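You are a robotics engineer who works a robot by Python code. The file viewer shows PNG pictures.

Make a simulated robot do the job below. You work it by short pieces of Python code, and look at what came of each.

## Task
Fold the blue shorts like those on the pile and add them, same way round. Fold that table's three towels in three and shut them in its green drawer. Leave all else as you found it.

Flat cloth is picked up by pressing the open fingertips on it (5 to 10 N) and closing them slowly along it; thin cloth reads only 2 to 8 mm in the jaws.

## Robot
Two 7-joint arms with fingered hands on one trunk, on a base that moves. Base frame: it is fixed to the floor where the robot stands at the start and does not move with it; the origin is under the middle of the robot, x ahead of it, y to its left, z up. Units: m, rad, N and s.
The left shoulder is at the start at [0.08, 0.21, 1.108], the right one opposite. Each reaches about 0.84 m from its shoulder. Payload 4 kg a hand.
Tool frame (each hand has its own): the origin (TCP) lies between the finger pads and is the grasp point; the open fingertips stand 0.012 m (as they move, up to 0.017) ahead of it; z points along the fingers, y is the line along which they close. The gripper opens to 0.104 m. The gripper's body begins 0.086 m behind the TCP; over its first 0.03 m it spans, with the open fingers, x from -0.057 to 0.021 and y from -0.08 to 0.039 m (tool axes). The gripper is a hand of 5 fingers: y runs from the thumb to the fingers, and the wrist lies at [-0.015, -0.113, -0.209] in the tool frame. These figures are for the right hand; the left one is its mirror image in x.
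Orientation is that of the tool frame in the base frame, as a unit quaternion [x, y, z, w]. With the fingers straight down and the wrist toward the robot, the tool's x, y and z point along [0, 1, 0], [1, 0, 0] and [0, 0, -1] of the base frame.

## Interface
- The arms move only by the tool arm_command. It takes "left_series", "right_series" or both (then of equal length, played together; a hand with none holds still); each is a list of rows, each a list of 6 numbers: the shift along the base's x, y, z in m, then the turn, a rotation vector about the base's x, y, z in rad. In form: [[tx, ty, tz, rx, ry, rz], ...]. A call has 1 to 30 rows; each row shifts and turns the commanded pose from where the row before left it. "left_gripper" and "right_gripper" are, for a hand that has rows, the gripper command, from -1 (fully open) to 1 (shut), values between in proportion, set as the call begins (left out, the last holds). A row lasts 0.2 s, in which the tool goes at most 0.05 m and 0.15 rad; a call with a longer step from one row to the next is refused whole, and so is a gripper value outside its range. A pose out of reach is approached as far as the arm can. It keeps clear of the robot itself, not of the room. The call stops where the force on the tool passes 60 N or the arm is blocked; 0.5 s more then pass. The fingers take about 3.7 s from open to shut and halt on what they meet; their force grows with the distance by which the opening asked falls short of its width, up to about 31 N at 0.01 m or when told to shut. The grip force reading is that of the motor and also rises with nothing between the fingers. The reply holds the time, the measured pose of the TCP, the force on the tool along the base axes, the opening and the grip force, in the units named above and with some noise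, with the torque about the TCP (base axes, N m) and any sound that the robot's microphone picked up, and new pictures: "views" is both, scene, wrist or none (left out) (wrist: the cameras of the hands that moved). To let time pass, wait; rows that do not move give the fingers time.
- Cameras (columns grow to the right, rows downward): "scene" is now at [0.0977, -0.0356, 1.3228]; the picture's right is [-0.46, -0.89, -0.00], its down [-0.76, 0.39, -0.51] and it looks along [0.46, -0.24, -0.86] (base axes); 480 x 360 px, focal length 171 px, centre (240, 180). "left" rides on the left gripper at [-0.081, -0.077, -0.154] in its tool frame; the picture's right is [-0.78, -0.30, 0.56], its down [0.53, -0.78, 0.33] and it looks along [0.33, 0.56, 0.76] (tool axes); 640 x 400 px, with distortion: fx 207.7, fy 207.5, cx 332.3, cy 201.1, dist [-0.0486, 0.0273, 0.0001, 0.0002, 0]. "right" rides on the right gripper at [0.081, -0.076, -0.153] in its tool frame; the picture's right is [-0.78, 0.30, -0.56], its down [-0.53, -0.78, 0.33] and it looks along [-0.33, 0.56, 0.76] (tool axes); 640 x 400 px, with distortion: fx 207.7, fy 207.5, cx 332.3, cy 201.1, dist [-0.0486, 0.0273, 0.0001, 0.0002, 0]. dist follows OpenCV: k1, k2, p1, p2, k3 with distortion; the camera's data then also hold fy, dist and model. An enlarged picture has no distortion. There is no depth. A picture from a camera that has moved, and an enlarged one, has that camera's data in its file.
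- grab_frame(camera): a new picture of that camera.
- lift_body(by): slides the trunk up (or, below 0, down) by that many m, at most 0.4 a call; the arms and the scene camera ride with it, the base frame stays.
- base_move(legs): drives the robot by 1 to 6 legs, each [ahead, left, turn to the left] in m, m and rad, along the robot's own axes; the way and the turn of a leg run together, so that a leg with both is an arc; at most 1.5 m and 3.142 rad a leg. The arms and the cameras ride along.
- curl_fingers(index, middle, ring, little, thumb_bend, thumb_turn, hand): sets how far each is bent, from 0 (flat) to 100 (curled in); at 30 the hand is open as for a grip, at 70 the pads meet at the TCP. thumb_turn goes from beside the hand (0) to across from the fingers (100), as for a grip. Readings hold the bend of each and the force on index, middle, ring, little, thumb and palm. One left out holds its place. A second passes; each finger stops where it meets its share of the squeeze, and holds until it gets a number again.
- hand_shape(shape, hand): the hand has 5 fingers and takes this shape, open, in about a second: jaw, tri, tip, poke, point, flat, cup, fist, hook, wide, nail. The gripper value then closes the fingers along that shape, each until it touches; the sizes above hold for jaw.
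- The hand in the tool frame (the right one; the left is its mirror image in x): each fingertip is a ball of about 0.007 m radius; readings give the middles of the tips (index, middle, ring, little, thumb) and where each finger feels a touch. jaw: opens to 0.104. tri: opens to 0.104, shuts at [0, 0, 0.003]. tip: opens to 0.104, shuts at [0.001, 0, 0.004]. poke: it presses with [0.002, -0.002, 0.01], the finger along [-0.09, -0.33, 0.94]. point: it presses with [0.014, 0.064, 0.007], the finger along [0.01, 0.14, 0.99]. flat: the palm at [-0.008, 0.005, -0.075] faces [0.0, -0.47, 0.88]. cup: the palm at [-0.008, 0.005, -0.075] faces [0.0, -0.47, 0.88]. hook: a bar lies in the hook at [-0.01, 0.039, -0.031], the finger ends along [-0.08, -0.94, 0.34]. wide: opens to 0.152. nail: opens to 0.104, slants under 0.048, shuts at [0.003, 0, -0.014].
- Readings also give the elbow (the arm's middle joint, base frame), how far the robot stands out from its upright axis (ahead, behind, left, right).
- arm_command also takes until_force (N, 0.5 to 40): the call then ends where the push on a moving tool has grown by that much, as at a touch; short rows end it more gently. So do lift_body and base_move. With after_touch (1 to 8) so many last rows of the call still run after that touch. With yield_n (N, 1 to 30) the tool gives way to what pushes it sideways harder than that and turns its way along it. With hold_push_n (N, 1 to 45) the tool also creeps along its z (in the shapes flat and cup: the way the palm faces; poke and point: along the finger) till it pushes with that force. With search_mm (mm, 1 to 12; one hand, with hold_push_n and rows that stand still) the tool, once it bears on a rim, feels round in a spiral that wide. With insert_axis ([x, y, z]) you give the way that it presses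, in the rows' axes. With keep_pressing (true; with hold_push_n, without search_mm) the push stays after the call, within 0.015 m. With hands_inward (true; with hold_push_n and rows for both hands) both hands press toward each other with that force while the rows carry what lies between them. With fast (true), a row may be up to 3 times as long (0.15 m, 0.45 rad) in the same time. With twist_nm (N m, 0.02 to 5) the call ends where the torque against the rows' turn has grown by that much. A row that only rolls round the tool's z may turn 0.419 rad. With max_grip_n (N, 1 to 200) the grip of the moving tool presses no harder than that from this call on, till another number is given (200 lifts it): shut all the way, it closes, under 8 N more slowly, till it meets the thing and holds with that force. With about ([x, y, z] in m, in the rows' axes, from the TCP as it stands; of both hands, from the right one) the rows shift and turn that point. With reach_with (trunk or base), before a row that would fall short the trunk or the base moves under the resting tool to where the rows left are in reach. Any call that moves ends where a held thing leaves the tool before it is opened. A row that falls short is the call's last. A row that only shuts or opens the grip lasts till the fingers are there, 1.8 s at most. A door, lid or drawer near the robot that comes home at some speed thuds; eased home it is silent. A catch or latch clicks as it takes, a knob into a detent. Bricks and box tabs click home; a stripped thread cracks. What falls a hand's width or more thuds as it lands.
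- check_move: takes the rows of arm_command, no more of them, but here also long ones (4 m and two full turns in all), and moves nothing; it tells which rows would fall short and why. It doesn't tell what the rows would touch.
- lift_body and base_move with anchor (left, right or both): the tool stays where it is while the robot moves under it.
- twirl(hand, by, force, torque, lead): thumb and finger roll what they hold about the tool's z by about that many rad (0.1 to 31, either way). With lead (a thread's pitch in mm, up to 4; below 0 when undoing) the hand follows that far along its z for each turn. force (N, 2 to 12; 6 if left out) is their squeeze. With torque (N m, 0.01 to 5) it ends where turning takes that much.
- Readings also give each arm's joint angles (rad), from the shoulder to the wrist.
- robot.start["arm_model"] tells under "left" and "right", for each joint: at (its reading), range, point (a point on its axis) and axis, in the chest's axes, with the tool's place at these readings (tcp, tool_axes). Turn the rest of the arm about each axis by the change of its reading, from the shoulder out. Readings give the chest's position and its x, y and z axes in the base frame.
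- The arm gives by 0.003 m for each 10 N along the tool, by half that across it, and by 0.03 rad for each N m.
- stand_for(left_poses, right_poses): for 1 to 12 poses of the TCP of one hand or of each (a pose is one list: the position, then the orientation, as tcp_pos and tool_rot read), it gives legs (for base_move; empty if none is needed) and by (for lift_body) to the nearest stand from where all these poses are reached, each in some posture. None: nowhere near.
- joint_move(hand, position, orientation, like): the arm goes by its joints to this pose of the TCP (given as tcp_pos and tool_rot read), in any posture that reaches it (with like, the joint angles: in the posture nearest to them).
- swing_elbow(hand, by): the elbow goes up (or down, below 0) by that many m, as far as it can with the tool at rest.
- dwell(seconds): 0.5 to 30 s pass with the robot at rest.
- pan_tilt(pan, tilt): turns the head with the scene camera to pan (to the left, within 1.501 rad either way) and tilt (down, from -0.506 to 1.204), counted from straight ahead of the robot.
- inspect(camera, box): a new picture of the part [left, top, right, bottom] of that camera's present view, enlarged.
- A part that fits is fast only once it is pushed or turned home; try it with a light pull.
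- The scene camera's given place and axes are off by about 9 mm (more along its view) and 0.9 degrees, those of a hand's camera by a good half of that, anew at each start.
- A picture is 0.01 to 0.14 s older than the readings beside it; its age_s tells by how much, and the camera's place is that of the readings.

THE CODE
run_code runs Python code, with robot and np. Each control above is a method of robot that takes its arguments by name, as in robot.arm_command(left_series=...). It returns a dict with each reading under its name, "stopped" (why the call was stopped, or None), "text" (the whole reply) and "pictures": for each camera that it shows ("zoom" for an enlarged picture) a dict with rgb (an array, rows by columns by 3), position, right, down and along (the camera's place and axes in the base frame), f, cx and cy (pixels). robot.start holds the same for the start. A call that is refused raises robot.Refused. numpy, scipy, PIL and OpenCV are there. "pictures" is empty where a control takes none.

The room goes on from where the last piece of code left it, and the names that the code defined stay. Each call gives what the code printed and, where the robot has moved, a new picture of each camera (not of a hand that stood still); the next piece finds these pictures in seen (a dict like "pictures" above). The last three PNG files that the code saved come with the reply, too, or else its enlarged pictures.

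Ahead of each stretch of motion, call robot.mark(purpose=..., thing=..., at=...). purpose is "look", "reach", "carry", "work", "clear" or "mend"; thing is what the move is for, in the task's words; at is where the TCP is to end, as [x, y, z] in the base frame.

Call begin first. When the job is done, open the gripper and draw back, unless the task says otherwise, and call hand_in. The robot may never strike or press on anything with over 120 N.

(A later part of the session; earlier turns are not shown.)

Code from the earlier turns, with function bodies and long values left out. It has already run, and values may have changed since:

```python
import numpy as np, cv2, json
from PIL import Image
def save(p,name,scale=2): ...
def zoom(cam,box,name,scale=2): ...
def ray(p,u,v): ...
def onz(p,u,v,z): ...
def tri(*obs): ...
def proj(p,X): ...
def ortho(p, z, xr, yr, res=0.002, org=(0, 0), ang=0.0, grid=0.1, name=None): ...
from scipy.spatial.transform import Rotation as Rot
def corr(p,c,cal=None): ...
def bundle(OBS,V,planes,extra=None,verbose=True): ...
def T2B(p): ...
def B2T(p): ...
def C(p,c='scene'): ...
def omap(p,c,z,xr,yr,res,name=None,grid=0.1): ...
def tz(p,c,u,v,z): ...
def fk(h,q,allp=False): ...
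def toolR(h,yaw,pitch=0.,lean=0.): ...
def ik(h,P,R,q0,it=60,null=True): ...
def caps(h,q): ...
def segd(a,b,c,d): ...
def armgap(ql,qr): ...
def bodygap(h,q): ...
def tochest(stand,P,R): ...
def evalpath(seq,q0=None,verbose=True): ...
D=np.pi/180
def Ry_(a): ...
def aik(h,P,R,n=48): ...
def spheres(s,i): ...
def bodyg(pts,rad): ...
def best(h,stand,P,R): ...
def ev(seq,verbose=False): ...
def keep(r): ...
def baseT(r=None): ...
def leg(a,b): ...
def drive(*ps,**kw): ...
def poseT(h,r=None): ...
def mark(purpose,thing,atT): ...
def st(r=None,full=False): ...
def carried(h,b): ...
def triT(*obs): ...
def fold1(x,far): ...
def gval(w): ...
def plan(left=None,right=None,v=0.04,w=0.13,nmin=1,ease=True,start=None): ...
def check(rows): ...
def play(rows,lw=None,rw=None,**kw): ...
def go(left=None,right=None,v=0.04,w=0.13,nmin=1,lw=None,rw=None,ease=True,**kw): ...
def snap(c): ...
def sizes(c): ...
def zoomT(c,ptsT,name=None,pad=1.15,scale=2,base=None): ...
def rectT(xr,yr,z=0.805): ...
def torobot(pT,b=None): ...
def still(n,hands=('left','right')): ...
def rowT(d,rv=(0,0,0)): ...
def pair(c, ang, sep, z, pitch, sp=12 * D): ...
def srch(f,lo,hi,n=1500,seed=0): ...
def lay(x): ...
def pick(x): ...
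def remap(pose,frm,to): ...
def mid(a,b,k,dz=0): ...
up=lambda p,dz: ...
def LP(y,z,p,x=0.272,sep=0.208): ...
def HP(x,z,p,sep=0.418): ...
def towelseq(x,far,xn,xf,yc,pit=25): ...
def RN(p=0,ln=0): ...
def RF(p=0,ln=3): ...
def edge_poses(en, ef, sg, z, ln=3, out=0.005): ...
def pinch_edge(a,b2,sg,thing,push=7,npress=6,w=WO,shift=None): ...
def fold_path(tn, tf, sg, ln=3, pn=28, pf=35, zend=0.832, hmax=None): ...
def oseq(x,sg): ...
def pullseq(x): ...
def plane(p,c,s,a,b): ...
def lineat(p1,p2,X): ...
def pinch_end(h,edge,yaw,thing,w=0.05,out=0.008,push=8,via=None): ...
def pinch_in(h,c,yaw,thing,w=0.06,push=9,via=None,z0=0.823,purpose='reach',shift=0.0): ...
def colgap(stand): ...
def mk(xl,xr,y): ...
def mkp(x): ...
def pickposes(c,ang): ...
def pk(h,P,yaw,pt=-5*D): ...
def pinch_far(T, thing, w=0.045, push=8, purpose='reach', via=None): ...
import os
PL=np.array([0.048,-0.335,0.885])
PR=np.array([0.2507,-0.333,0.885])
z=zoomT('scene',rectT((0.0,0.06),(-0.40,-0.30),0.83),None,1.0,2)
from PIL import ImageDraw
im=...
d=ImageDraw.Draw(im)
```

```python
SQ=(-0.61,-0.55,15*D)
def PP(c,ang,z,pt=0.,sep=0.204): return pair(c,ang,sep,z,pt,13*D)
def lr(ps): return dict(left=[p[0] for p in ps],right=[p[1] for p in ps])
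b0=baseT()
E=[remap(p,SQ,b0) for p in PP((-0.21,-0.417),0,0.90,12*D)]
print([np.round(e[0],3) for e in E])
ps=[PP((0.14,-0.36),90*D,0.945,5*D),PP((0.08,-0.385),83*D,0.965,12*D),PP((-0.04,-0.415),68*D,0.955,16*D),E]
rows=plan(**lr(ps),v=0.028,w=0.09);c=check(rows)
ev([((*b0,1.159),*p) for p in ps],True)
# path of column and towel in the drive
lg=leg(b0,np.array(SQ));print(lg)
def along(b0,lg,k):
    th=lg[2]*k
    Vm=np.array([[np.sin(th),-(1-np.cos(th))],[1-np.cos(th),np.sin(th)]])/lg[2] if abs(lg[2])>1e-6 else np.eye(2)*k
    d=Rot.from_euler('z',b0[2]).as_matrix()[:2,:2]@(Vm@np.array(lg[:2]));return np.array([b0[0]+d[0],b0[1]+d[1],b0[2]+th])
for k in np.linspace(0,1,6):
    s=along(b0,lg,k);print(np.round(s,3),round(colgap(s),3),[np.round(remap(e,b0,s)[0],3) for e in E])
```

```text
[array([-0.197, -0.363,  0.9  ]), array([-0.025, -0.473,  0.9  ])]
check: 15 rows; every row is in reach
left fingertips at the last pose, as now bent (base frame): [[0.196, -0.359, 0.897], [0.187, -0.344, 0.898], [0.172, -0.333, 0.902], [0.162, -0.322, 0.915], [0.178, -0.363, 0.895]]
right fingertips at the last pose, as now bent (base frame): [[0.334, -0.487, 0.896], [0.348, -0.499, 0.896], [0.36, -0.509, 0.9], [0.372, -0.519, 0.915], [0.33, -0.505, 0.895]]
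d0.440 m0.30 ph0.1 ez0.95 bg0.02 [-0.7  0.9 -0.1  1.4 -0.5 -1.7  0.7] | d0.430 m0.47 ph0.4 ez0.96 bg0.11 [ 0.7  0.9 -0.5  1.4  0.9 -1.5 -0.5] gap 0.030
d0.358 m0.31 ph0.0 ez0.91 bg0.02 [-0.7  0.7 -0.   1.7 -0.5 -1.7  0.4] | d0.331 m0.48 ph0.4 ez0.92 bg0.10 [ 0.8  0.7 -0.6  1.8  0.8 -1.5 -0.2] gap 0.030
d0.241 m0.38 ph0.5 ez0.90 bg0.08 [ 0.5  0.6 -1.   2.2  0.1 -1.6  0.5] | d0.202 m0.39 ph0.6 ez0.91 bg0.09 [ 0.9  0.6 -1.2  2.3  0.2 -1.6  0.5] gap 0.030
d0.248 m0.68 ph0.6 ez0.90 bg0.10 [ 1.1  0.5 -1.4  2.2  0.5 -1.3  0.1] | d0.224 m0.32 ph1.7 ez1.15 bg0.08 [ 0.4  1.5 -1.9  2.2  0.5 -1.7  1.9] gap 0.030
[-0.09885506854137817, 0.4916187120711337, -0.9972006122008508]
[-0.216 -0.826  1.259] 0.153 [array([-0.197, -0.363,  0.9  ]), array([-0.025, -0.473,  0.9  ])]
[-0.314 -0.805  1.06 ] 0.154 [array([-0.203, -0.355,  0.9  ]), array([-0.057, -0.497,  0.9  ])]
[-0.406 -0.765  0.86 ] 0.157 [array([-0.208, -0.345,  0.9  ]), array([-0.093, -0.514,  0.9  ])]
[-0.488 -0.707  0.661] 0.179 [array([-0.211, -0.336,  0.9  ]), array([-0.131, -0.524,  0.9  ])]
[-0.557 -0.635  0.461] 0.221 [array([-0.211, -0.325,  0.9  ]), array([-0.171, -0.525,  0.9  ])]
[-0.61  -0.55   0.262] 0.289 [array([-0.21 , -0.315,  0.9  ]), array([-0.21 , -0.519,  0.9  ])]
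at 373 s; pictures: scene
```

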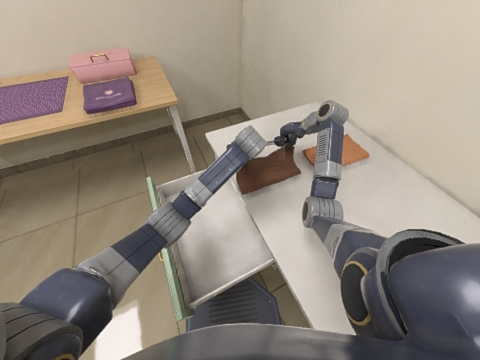

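```python
E=[remap(p,SQ,b0) for p in PP((-0.175,-0.425),12*D,0.955,15*D)]
print([np.round(e[0],3) for e in E])
ps=[PP((0.142,-0.355),90*D,0.94,5*D),PP((0.08,-0.375),84*D,0.965,12*D),E]
rows=plan(**lr(ps),v=0.026,w=0.08);c=check(rows)
if 'every row is in reach' in c['text']:
    mark('carry','brown towel',E[0][0]);r=play(rows)
st(full=True)
z=zoomT('scene',rectT((-0.25,0.08),(-0.5,-0.3),0.89),'z.png',1.2,2)
```

```text
[array([-0.181, -0.357,  0.955]), array([ 0.01 , -0.429,  0.955])]
check: 14 rows; every row is in reach
left fingertips at the last pose, as now bent (base frame): [[0.213, -0.353, 0.952], [0.202, -0.341, 0.953], [0.185, -0.333, 0.958], [0.172, -0.326, 0.97], [0.197, -0.361, 0.95]]
right fingertips at the last pose, as now bent (base frame): [[0.375, -0.451, 0.951], [0.391, -0.459, 0.951], [0.405, -0.467, 0.956], [0.418, -0.474, 0.97], [0.375, -0.469, 0.949]]
t 381.0 stopped None baseT [-0.2163 -0.8263  1.259 ] chest z 1.1588
  left posT [-0.1807 -0.3562  0.955 ] z [ 0.09  0.24 -0.97] y [0.54 0.8  0.25] F [0.8 2.1 0.8] w 0.0 gf 31.7 ff [0.2, 0.0, 0.0, 0.0, 0.0, 0.0] elbz 0.879
     q [0.379, 0.424, -0.702, 2.213, 0.124, -1.628, 0.18] bend [67.0, 69.0, 72.0, 72.0, 69.0, 100.0] tips [[-0.0066, 0.0055, 0.0052], [0.0106, 0.006, 0.0048], [0.0279, -0.0001, -0.0001], [0.0432, 0.0012, -0.012], [-0.0032, -0.011, 0.0027]]
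  right posT [ 0.01   -0.4301  0.9551] z [ 0.09  0.24 -0.97] y [0.12 0.96 0.25] F [-1.6  1.3  0.4] w 0.0 gf 31.5 ff [0.0, 0.0, 0.0, 0.0, 0.0, 0.1] elbz 0.8701
     q [-0.094, 0.34, -0.304, 2.238, -0.143, -1.691, 0.148] bend [67.0, 71.0, 72.0, 72.0, 68.0, 100.0] tips [[0.0069, 0.0051, 0.0053], [-0.0112, 0.0032, 0.0048], [-0.0274, -0.0002, 0.0017], [-0.0428, 0.0008, -0.0127], [0.0002, -0.0115, 0.0026]]
  >> ["left joints allow a turn about the tool's z of: [4.014, -0.873]", "right joints allow a turn about the tool's z of: [3.665, -4.189]"]
at 382 s; pictures: scene, right, left, z.png
```

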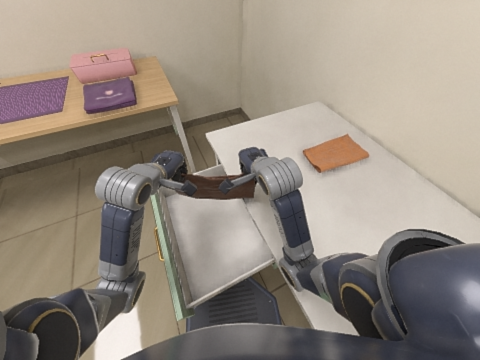

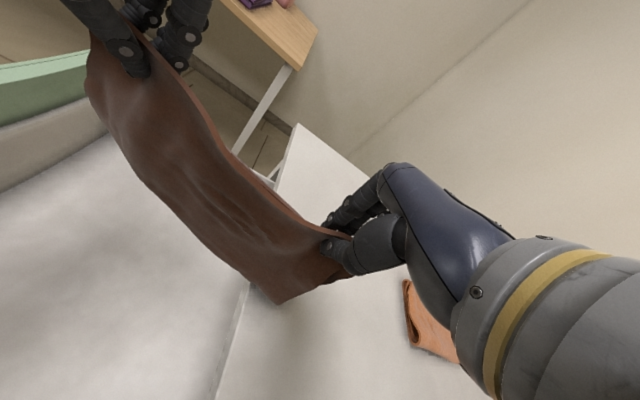

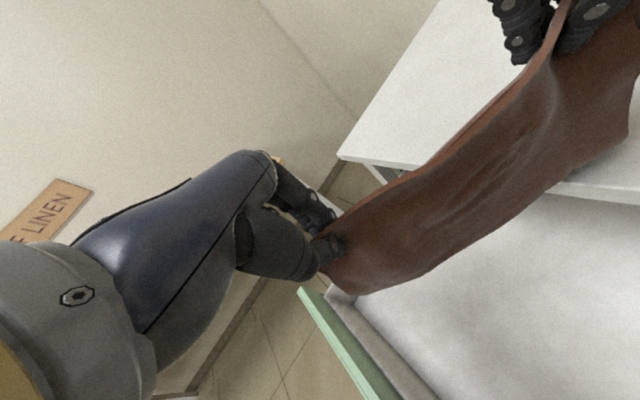

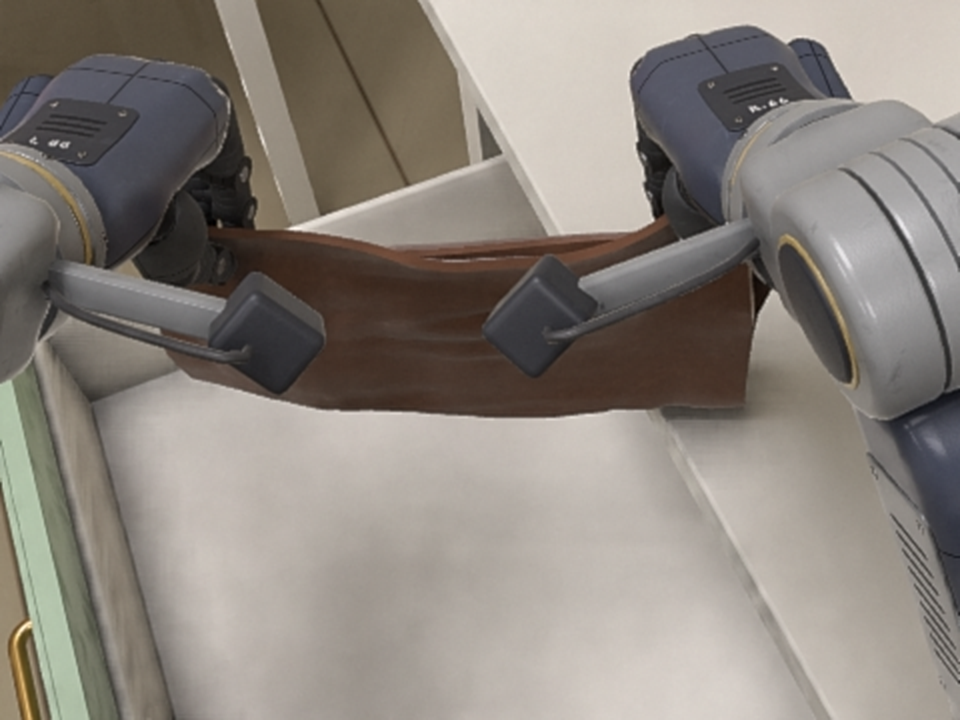

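```python
zl=zoom('left',[0,150,130,280],'sign.png',1.0)
mark('carry','brown towel',carried('left',SQ))
drive(SQ)
st()
r=keep(robot.pan_tilt(pan=-0.2,tilt=1.0))
p=snap('scene');save(p,'s.png',2)
omap(p,'scene',0.615,(-0.45,0.15),(-0.8,-0.05),0.001,'o.png',0.05)
```

```text
legs [[-0.099  0.492 -0.997]] -> [-0.6229 -0.5532  0.27  ] stopped None
t 384.7 stopped None baseT [-0.6229 -0.5532  0.27  ] chest z 1.1588
  left posT [-0.2053 -0.3266  0.9553] z [ 0.26  0.06 -0.97] y [ 0.97 -0.01  0.26] F [0.9 1.7 0. ] w 0.0 gf 30.5 ff [0.0, 0.0, 0.0, 0.0, 0.0, 0.0] elbz 0.879
  right posT [-0.1617 -0.5261  0.9544] z [ 0.25  0.05 -0.97] y [0.87 0.43 0.25] F [-0.5  2.2  0.9] w 0.0 gf 30.6 ff [0.1, 0.0, 0.1, 0.0, 0.1, 0.1] elbz 0.87
  >> ['cut short: leg 1']
at 386 s; pictures: scene, right, left, sign.png, s.png, o.png
```

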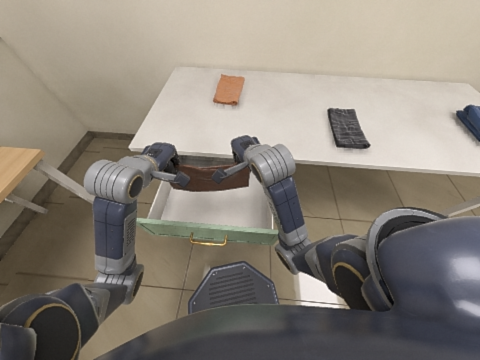

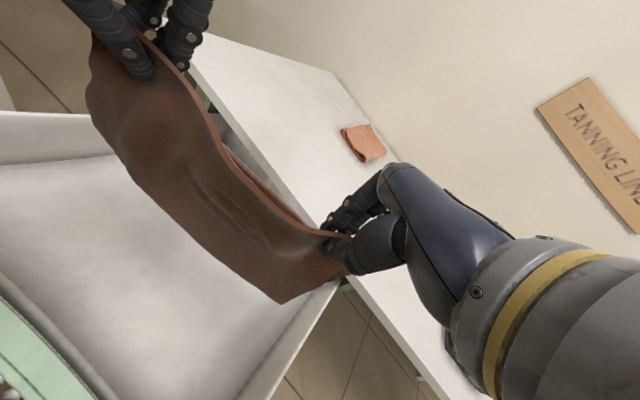

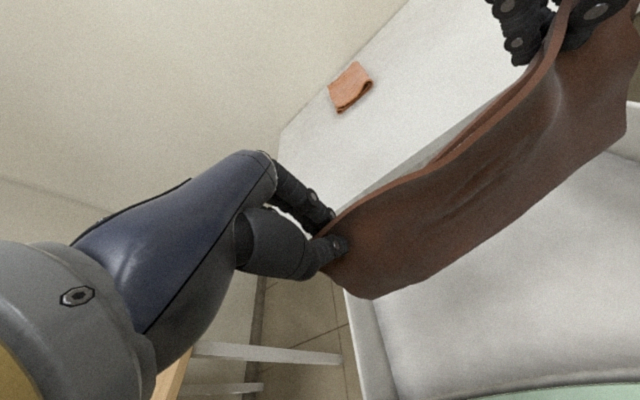

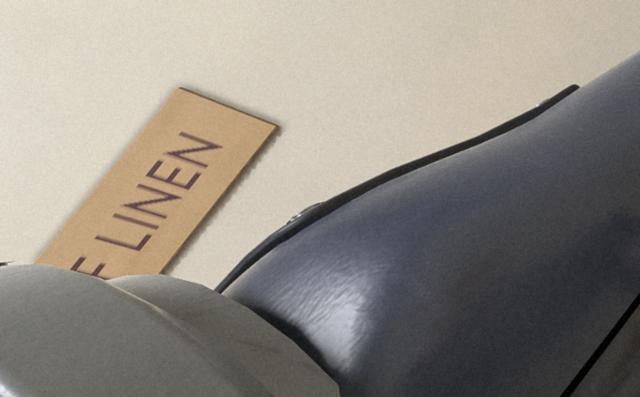

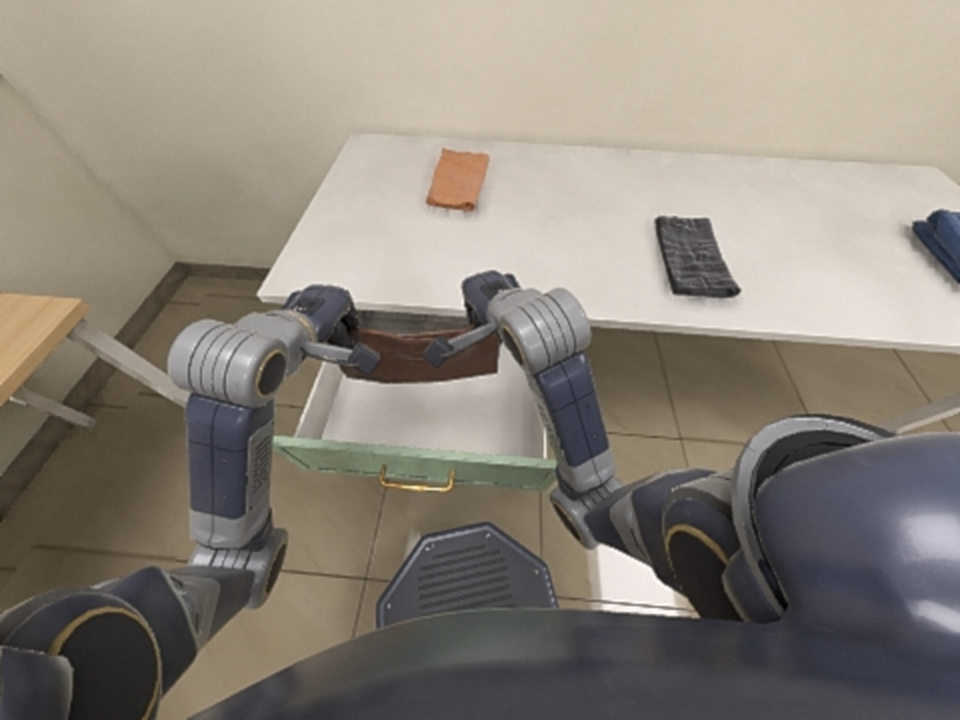

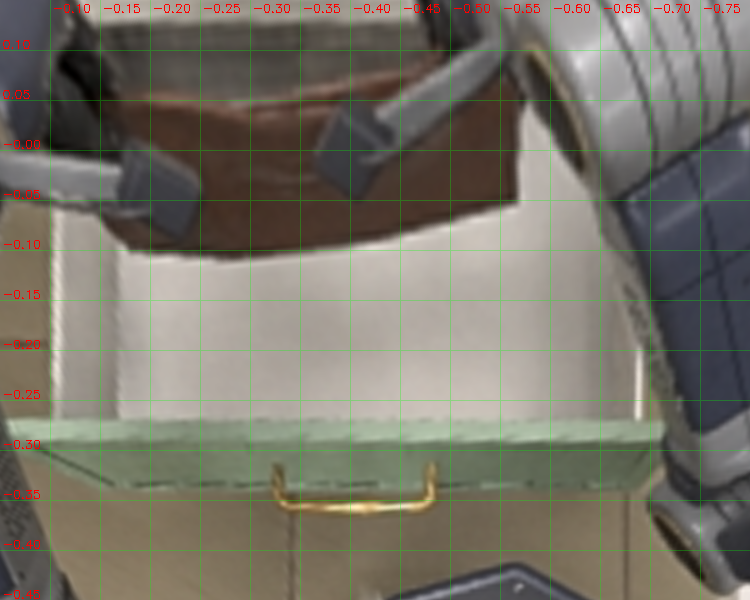

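```python
pr=snap('right');pl=snap('left');ps_=snap('scene')
print(triT((ps_,'scene',2,497,372),(pr,'right',1,280,303),(pl,'left',1,624,143)))
XB=-0.225
def laypath(XB,zf,Y=-0.417,L=0.118,sep=0.204):
    return [PP((XB+0.005,Y),3*D,zf+L+0.08,10*D,sep),PP((XB,Y),0,zf+L+0.012,6*D,sep),PP((XB+0.012,Y),0,zf+L-0.012,5*D,sep),PP((XB+0.055,Y),0,zf+0.072,4*D,sep),PP((XB+0.092,Y),0,zf+0.042,3*D,sep),PP((XB+L+0.002,Y),0,zf+0.026,2*D,sep)]
ps=laypath(XB,0.615)
rows=plan(**lr(ps),v=0.022,w=0.08);c=check(rows)
ev([((*baseT(),1.159),*p) for p in ps],True)
```

```text
(array([-0.1776, -0.5602,  0.8263]), array([0.0013, 0.0023, 0.0035]))
check: 19 rows; every row is in reach
left fingertips at the last pose, as now bent (base frame): [[0.29, -0.335, 0.636], [0.295, -0.319, 0.636], [0.297, -0.301, 0.641], [0.303, -0.287, 0.654], [0.275, -0.327, 0.638]]
right fingertips at the last pose, as now bent (base frame): [[0.255, -0.52, 0.636], [0.255, -0.538, 0.635], [0.252, -0.554, 0.64], [0.253, -0.57, 0.654], [0.24, -0.529, 0.637]]
d0.287 m0.50 ph0.6 ez0.90 bg0.10 [ 1.4  0.5 -1.8  2.   0.4 -1.1  0.2] | d0.268 m0.51 ph0.6 ez0.90 bg0.09 [ 1.   0.5 -1.9  2.1 -0.2 -1.5  1.1] gap 0.030
d0.336 m0.49 ph0.7 ez0.90 bg0.10 [ 1.4  0.5 -1.9  1.8  0.4 -0.9  0.1] | d0.311 m0.47 ph0.6 ez0.90 bg0.09 [ 1.1  0.5 -2.1  1.9 -0.3 -1.4  1.2] gap 0.030
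d0.361 m0.59 ph0.7 ez0.90 bg0.10 [ 1.3  0.5 -1.8  1.7  0.4 -0.8  0.1] | d0.333 m0.49 ph0.7 ez0.90 bg0.09 [ 1.   0.5 -2.1  1.8 -0.2 -1.3  1.2] gap 0.030
d0.417 m0.88 ph0.7 ez0.90 bg0.09 [ 1.   0.5 -1.6  1.5  0.4 -0.8  0.1] | d0.379 m0.65 ph0.7 ez0.90 bg0.09 [ 1.   0.5 -1.9  1.6 -0.2 -1.1  1.2] gap 0.030
d0.465 m1.15 ph0.7 ez0.90 bg0.09 [ 0.7  0.5 -1.4  1.2  0.5 -0.7  0. ] | d0.421 m0.80 ph0.8 ez0.90 bg0.09 [ 0.8  0.5 -1.8  1.5 -0.1 -1.   1.1] gap 0.030
d0.498 m1.32 ph0.7 ez0.90 bg0.08 [ 0.5  0.6 -1.2  1.1  0.6 -0.7 -0.1] | d0.450 m0.95 ph0.8 ez0.90 bg0.09 [ 0.7  0.5 -1.6  1.3 -0.1 -0.9  1.1] gap 0.030
at 386 s; pictures: scene
```

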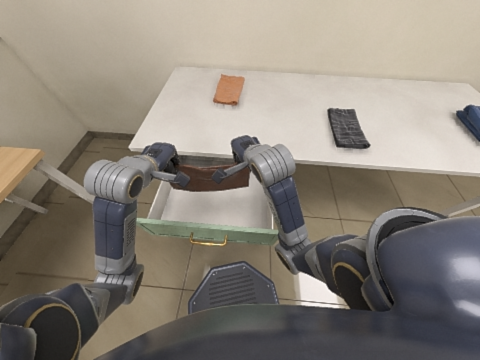

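```python
def laypath(XB,zf,Y=-0.417,L=0.128,sep=0.204):
    zt=zf+L;H=L-0.026
    return [PP((XB+0.006,Y),3*D,zt+0.09,9*D,sep),PP((XB-0.004,Y),0,zt+0.025,5*D,sep),PP((XB+0.003,Y),0,zt,4*D,sep),PP((XB+0.03,Y),0,zt-0.022,3*D,sep),
            PP((XB+0.068,Y),0,zt-0.55*H,2*D,sep),PP((XB+0.098,Y),0,zt-0.83*H,1*D,sep),PP((XB+L-0.006,Y),0,zt-H,0,sep)]
ps=laypath(-0.22,0.615)
rows=plan(**lr(ps),v=0.019,w=0.08);c=check(rows)
if 'every row is in reach' in c['text']:
    mark('carry','brown towel',ps[-1][0][0]);r=play(rows)
st()
z=zoomT('scene',rectT((-0.28,0.0),(-0.6,-0.24),0.63),'z.png',1.2,2)
```

```text
check: 22 rows; every row is in reach
left fingertips at the last pose, as now bent (base frame): [[0.297, -0.336, 0.636], [0.302, -0.32, 0.636], [0.304, -0.302, 0.641], [0.311, -0.288, 0.653], [0.282, -0.328, 0.638]]
right fingertips at the last pose, as now bent (base frame): [[0.262, -0.52, 0.636], [0.262, -0.538, 0.635], [0.259, -0.554, 0.64], [0.261, -0.57, 0.654], [0.247, -0.53, 0.638]]
t 391.2 stopped None baseT [-0.6231 -0.5529  0.27  ] chest z 1.159
  left posT [-0.0983 -0.3154  0.6423] z [ 0.  0. -1.] y [ 0.98 -0.22  0.  ] F [2.7 1.9 2.6] w 0.0 gf 30.6 ff [0.1, 0.0, 0.0, 0.0, 0.0, 0.0] elbz 0.8849
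  right posT [-0.0983 -0.519   0.6414] z [ 0.  0. -1.] y [0.97 0.23 0.  ] F [-0.5  2.2  0.2] w 0.0 gf 30.9 ff [0.0, 0.1, 0.0, 0.1, 0.0, 0.0] elbz 0.86
  >> ["left joints allow a turn about the tool's z of: [1.047, -1.92]", "right joints allow a turn about the tool's z of: [1.92, -2.269]"]
at 391 s; pictures: scene, right, left, z.png
```

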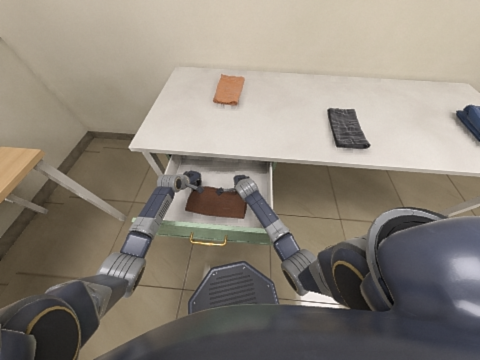

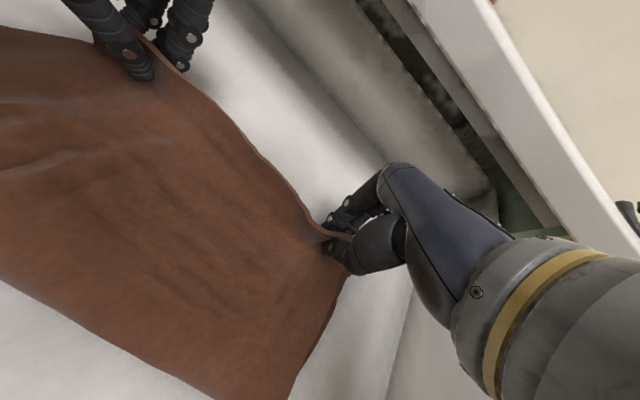

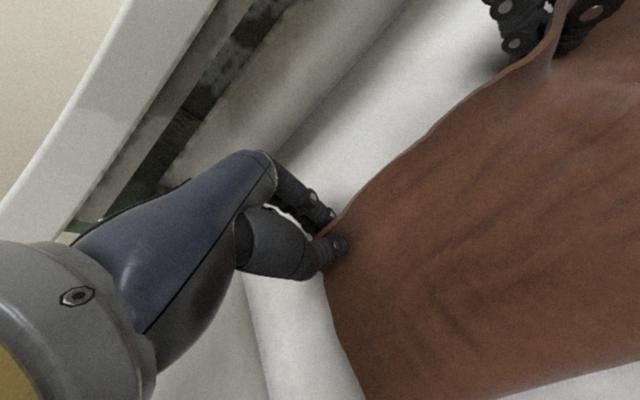

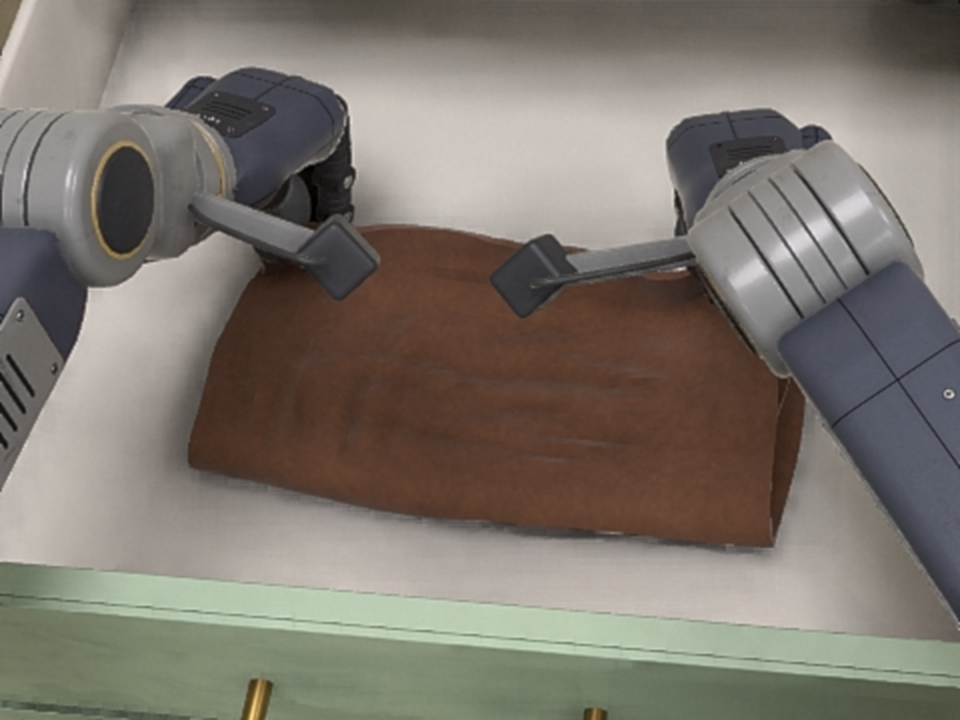

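```python
def release(thing,w=0.046,zup=0.86):
    a={};n=7
    for h in ('left','right'):
        p,R=poseT(h);f=R[:,1].copy();f[2]=0;f/=np.linalg.norm(f)
        a[h+'_series']=[rowT(f*0.0027)]*n+[[0.]*6];a[h+'_gripper']=gval(w)
    c=(poseT('left')[0]+poseT('right')[0])/2
    mark('clear',thing,[c[0]-0.04,c[1]+0.1,zup])
    keep(robot.arm_command(**a))
    c=(poseT('left')[0]+poseT('right')[0])/2
    ps=[PP((c[0],c[1]),0,c[2]+0.03,2*D),PP((c[0]-0.035,c[1]),3*D,c[2]+0.11,8*D),PP((-0.155,-0.425),10*D,zup,12*D)]
    return go(**lr(ps),v=0.035)
r=release('brown towel')
st()
z=zoomT('scene',rectT((-0.28,0.0),(-0.6,-0.24),0.63),'z.png',1.2,2)
omap(z,'scene',0.625,(-0.3,0.0),(-0.62,-0.22),0.0005,'o.png',0.05)
```

```text
t 395.3 stopped None baseT [-0.6231 -0.5529  0.27  ] chest z 1.1591
  left posT [-0.1725 -0.3244  0.8605] z [ 0.21  0.03 -0.98] y [ 0.98 -0.06  0.2 ] F [ 2.6  1.3 -1.2] w 0.0471 gf 0.1 ff [0.1, 0.0, 0.1, 0.0, 0.0, 0.0] elbz 0.864
  right posT [-0.1376 -0.5255  0.8601] z [ 0.2   0.03 -0.98] y [0.9  0.39 0.2 ] F [-0.8  2.6 -0.3] w 0.046 gf 0.1 ff [0.2, 0.0, 0.0, 0.0, 0.0, 0.0] elbz 0.859
  >> ["left joints allow a turn about the tool's z of: [3.665, -1.396]", "right joints allow a turn about the tool's z of: [3.491, -4.014]"]
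at 395 s; pictures: scene, right, left, z.png, o.png
```

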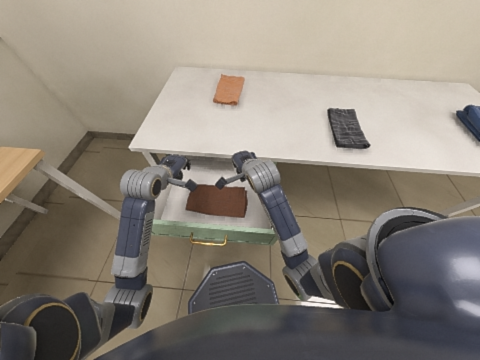

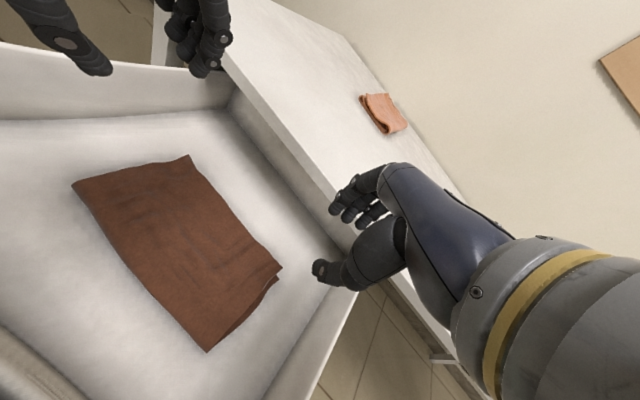

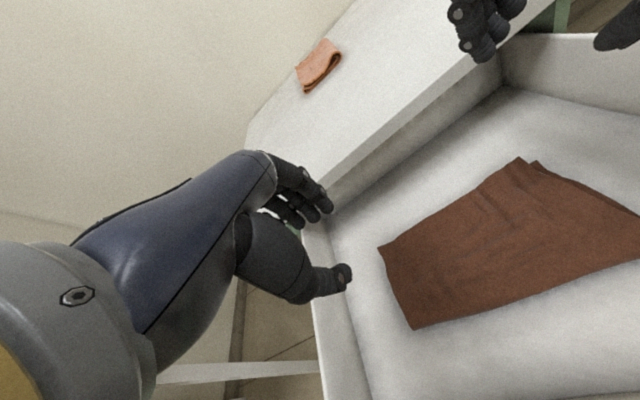

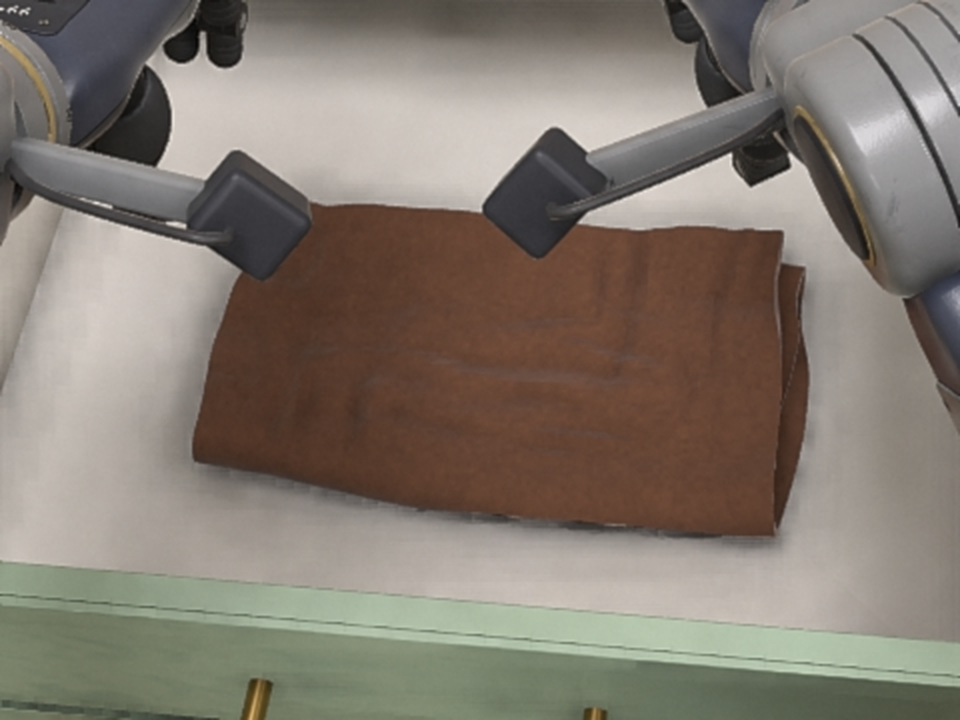

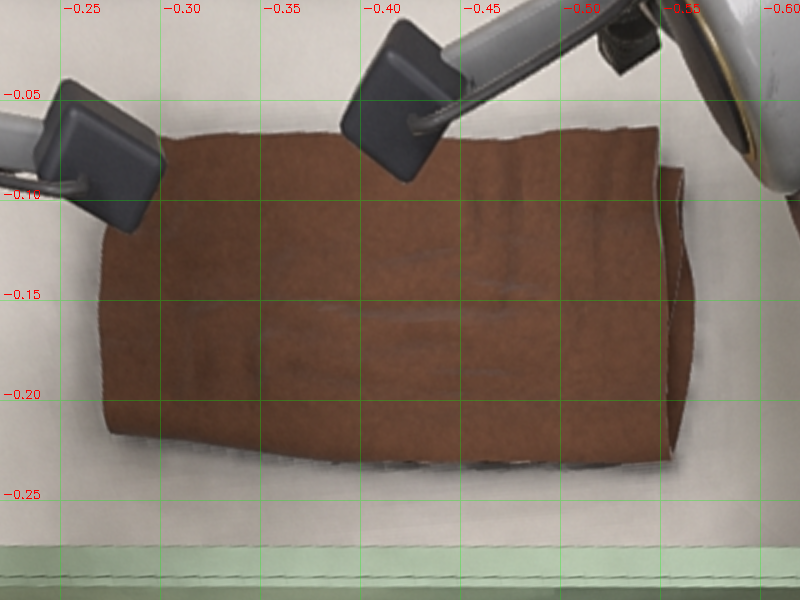

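```python
SP=(-0.205,-0.835,72*D)
mark('reach','orange towel',carried('right',SP)+[0,0,0.045])
r=keep(robot.lift_body(by=0.045))
drive(SP)
st()
z=zoomT('scene',rectT((0.33,0.68),(-0.5,-0.3),0.81),'z.png',1.15,2)
omap(z,'scene',0.812,(0.3,0.7),(-0.55,-0.25),0.0005,'o.png',0.05)
```

```text
legs [[ 0.112 -0.513  0.987]] -> [-0.196  -0.8321  1.274 ] stopped None
t 399.7 stopped None baseT [-0.196  -0.8321  1.274 ] chest z 1.2042
  left posT [-0.1505 -0.3301  0.9047] z [ 0.08  0.19 -0.98] y [0.58 0.79 0.2 ] F [-0.3  1.2  0.6] w 0.0471 gf 0.1 ff [0.1, 0.0, 0.1, 0.0, 0.0, 0.0] elbz 0.909
  right posT [ 0.0377 -0.4082  0.9053] z [ 0.08  0.19 -0.98] y [0.16 0.97 0.2 ] F [-1.3  0.4  1.1] w 0.046 gf 0.1 ff [0.1, 0.0, 0.1, 0.0, 0.0, 0.0] elbz 0.904
  >> ['cut short: leg 1']
at 400 s; pictures: scene, right, left, z.png, o.png
```

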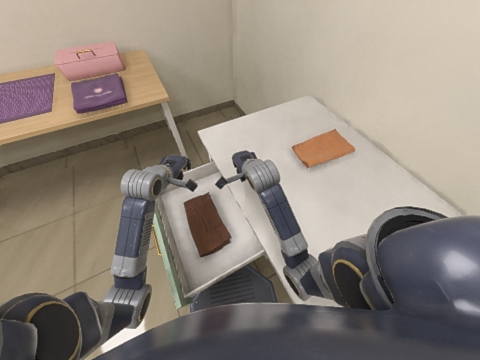

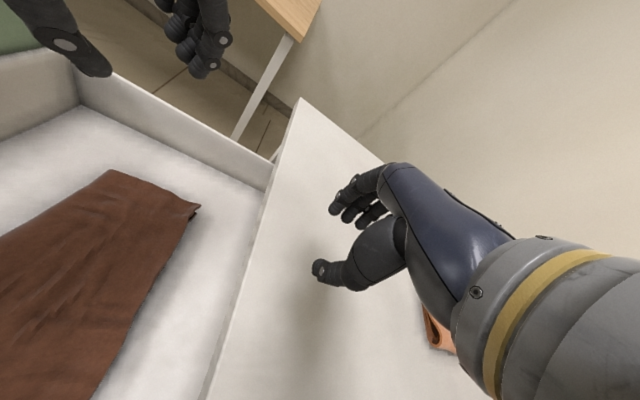

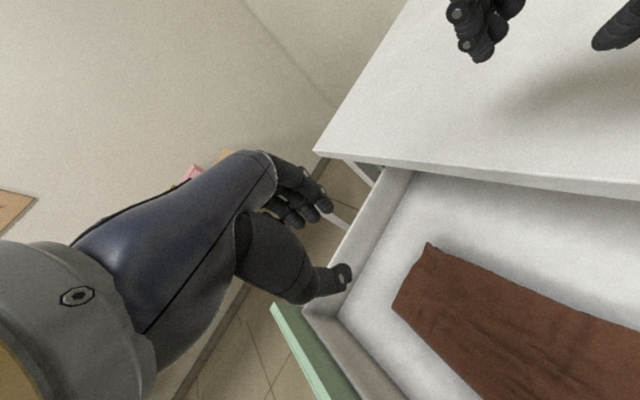

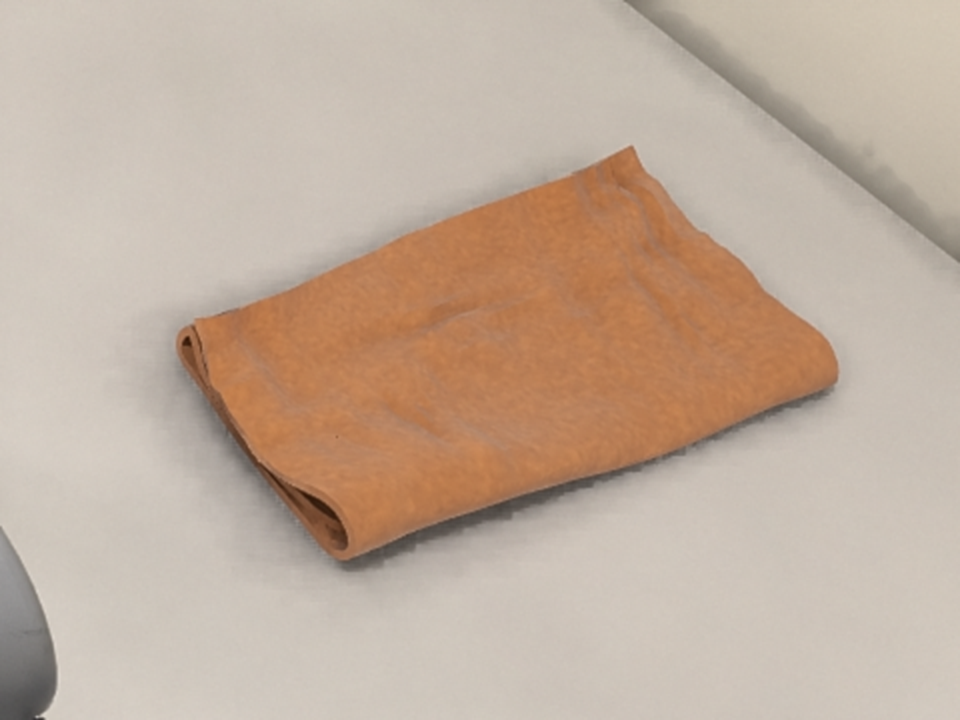

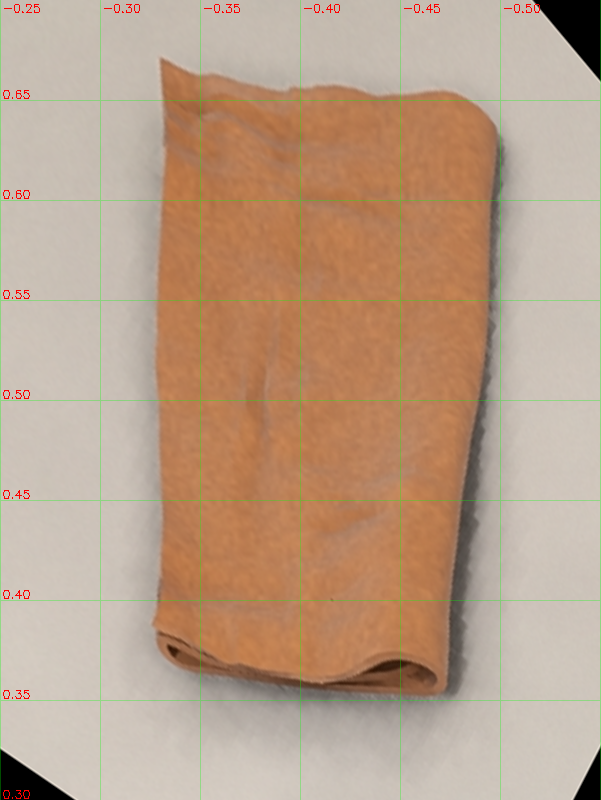

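```python
R=toolR('right',84*D,0);P=np.array([0.405,-0.404,0.8245])
Lw=pk('left',(-0.125,-0.345,0.885),76*D,-3*D);l0=poseT('left')
rows=plan(right=[((0.25,-0.406,0.89),toolR('right',83*D,4*D)),(P+[-0.02,0,0.035],R),(P+[0,0,0.012],R),(P,R)],left=[mid(l0,Lw,0.5),mid(l0,Lw,0.9),Lw,Lw],v=0.034);c=check(rows)
if 'every row is in reach' in c['text']:
    mark('reach','orange towel',P);r=play(rows,lw=0.05,rw=0.06)
    r=keep(robot.arm_command(**still(4,('right',)),hold_push_n=4))
    print(poseT('right')[0],r['right_ft_force'])
    mark('work','orange towel, slide it nearer',[0.085,-0.404,0.82])
    r=keep(robot.arm_command(right_series=[rowT((-d,0,0)) for d in (0.004,0.008,0.012,0.016,0.016,0.016,0.012,0.008)],hold_push_n=4))
st()
z=zoomT('scene',rectT((0.24,0.6),(-0.5,-0.3),0.81),'z.png',1.15,2)
```

```text
check: 13 rows; every row is in reach
left fingertips at the last pose, as now bent (base frame): [[0.28, -0.327, 0.88], [0.264, -0.32, 0.88], [0.249, -0.312, 0.884], [0.237, -0.304, 0.895], [0.249, -0.381, 0.884]]
right fingertips at the last pose, as now bent (base frame): [[0.776, -0.472, 0.82], [0.793, -0.475, 0.82], [0.809, -0.481, 0.824], [0.824, -0.482, 0.836], [0.765, -0.532, 0.821]]
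[ 0.4073 -0.4042  0.8232] [-1.0, -0.3, 4.4]
t 406.6 stopped None baseT [-0.1957 -0.8322  1.274 ] chest z 1.2042
  left posT [-0.124  -0.3455  0.8853] z [-0.02 -0.05 -1.  ] y [ 0.24  0.97 -0.05] F [-0.   2.4  0.7] w 0.0494 gf 0.0 ff [0.1, 0.1, 0.1, 0.1, 0.0, 0.0] elbz 0.929
  right posT [ 0.3153 -0.4043  0.8225] z [-0.  0. -1.] y [0.11 0.99 0.  ] F [2.  0.7 3.9] w 0.0603 gf 0.1 ff [0.0, 0.1, 0.0, 0.0, 0.0, 0.0] elbz 0.934
  >> ["right joints allow a turn about the tool's z of: [2.793, -1.396]"]
at 407 s; pictures: scene, right, left, z.png
```

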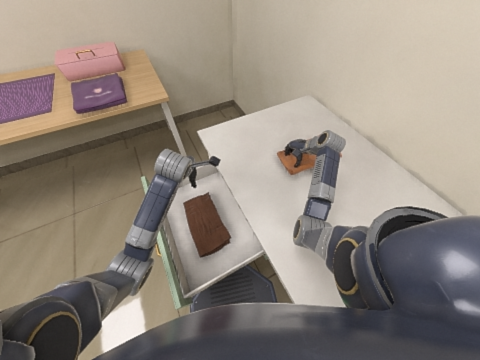

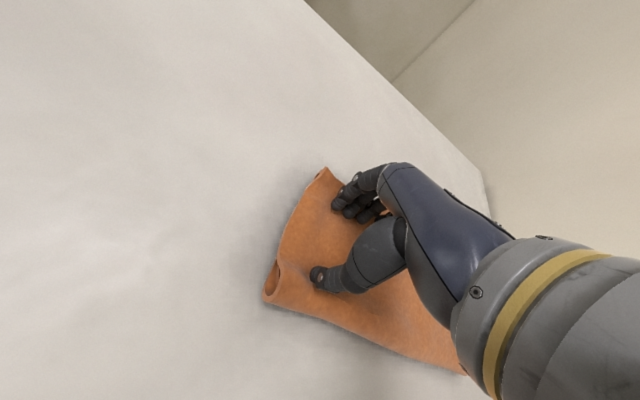

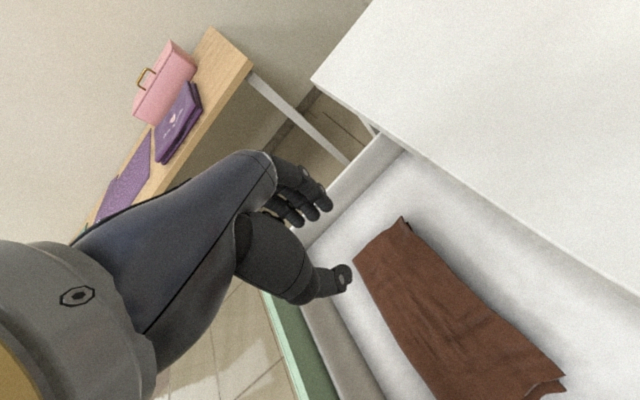

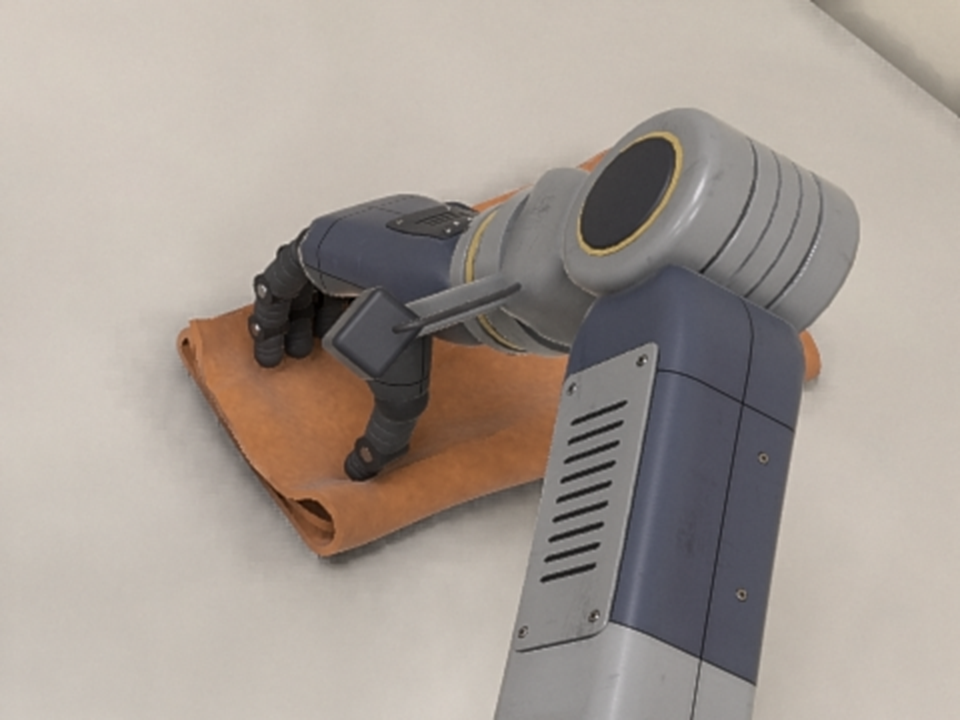

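```python
r=keep(robot.arm_command(right_series=[rowT((-d,0,0)) for d in [0.008,0.015]+[0.02]*9+[0.014,0.006]],hold_push_n=4))
print(poseT('right')[0],r['stopped'])
p0,R0=poseT('right')
Rh=pk('right',(0.275,-0.348,0.868),103*D,-4*D);Lh=pk('left',(0.075,-0.348,0.868),77*D,-4*D);l0=poseT('left')
rows=plan(right=[(p0+[0.005,0,0.025],R0),((0.17,-0.378,0.872),toolR('right',93*D,-2*D)),Rh],left=[l0,mid(l0,Lh,0.35),Lh],v=0.034);c=check(rows)
if 'every row is in reach' in c['text']:
    mark('reach','orange towel',Rh[0]);r=play(rows,rw=0.052,lw=0.052)
st()
zr=snap('right');zl=snap('left')
omap(zr,'right',0.818,(0.0,0.38),(-0.52,-0.28),0.0005,'o1.png',0.02);omap(zl,'left',0.818,(0.0,0.38),(-0.52,-0.28),0.0005,'o2.png',0.02)
def side(n1,n2,out):
    a=Image.open(n1);b=Image.open(n2);c=Image.new('RGB',(a.width+b.width,max(a.height,b.height)));c.paste(a,(0,0));c.paste(b,(a.width,0));c.save(out);os.remove(n1);os.remove(n2)
side('o2.png','o1.png','o.png')
z=zoomT('scene',rectT((0.02,0.36),(-0.5,-0.3),0.81),'z.png',1.15,2)
```

```text
[ 0.0922 -0.4043  0.8225] None
check: 8 rows; every row is in reach
left fingertips at the last pose, as now bent (base frame): [[0.476, -0.362, 0.862], [0.46, -0.356, 0.862], [0.445, -0.348, 0.865], [0.433, -0.34, 0.877], [0.445, -0.418, 0.867]]
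right fingertips at the last pose, as now bent (base frame): [[0.645, -0.387, 0.859], [0.662, -0.386, 0.86], [0.679, -0.384, 0.864], [0.693, -0.382, 0.876], [0.655, -0.462, 0.866]]
t 412.5 stopped None baseT [-0.1957 -0.8322  1.274 ] chest z 1.2043
  left posT [ 0.0756 -0.3477  0.8679] z [-0.01 -0.06 -1.  ] y [ 0.23  0.97 -0.07] F [-1.5  1.2  1.6] w 0.0517 gf 0.1 ff [0.0, 0.1, 0.0, 0.0, 0.1, 0.0] elbz 1.003
  right posT [ 0.2731 -0.3476  0.8664] z [ 0.02 -0.07 -1.  ] y [-0.22  0.97 -0.07] F [-0.4  0.6  0.8] w 0.0504 gf 0.0 ff [0.1, 0.0, 0.0, 0.1, 0.1, 0.0] elbz 0.972
  >> ["left joints allow a turn about the tool's z of: [1.92, -0.873]", "right joints allow a turn about the tool's z of: [2.618, -1.047]"]
at 412 s; pictures: scene, right, left, o.png, z.png
```

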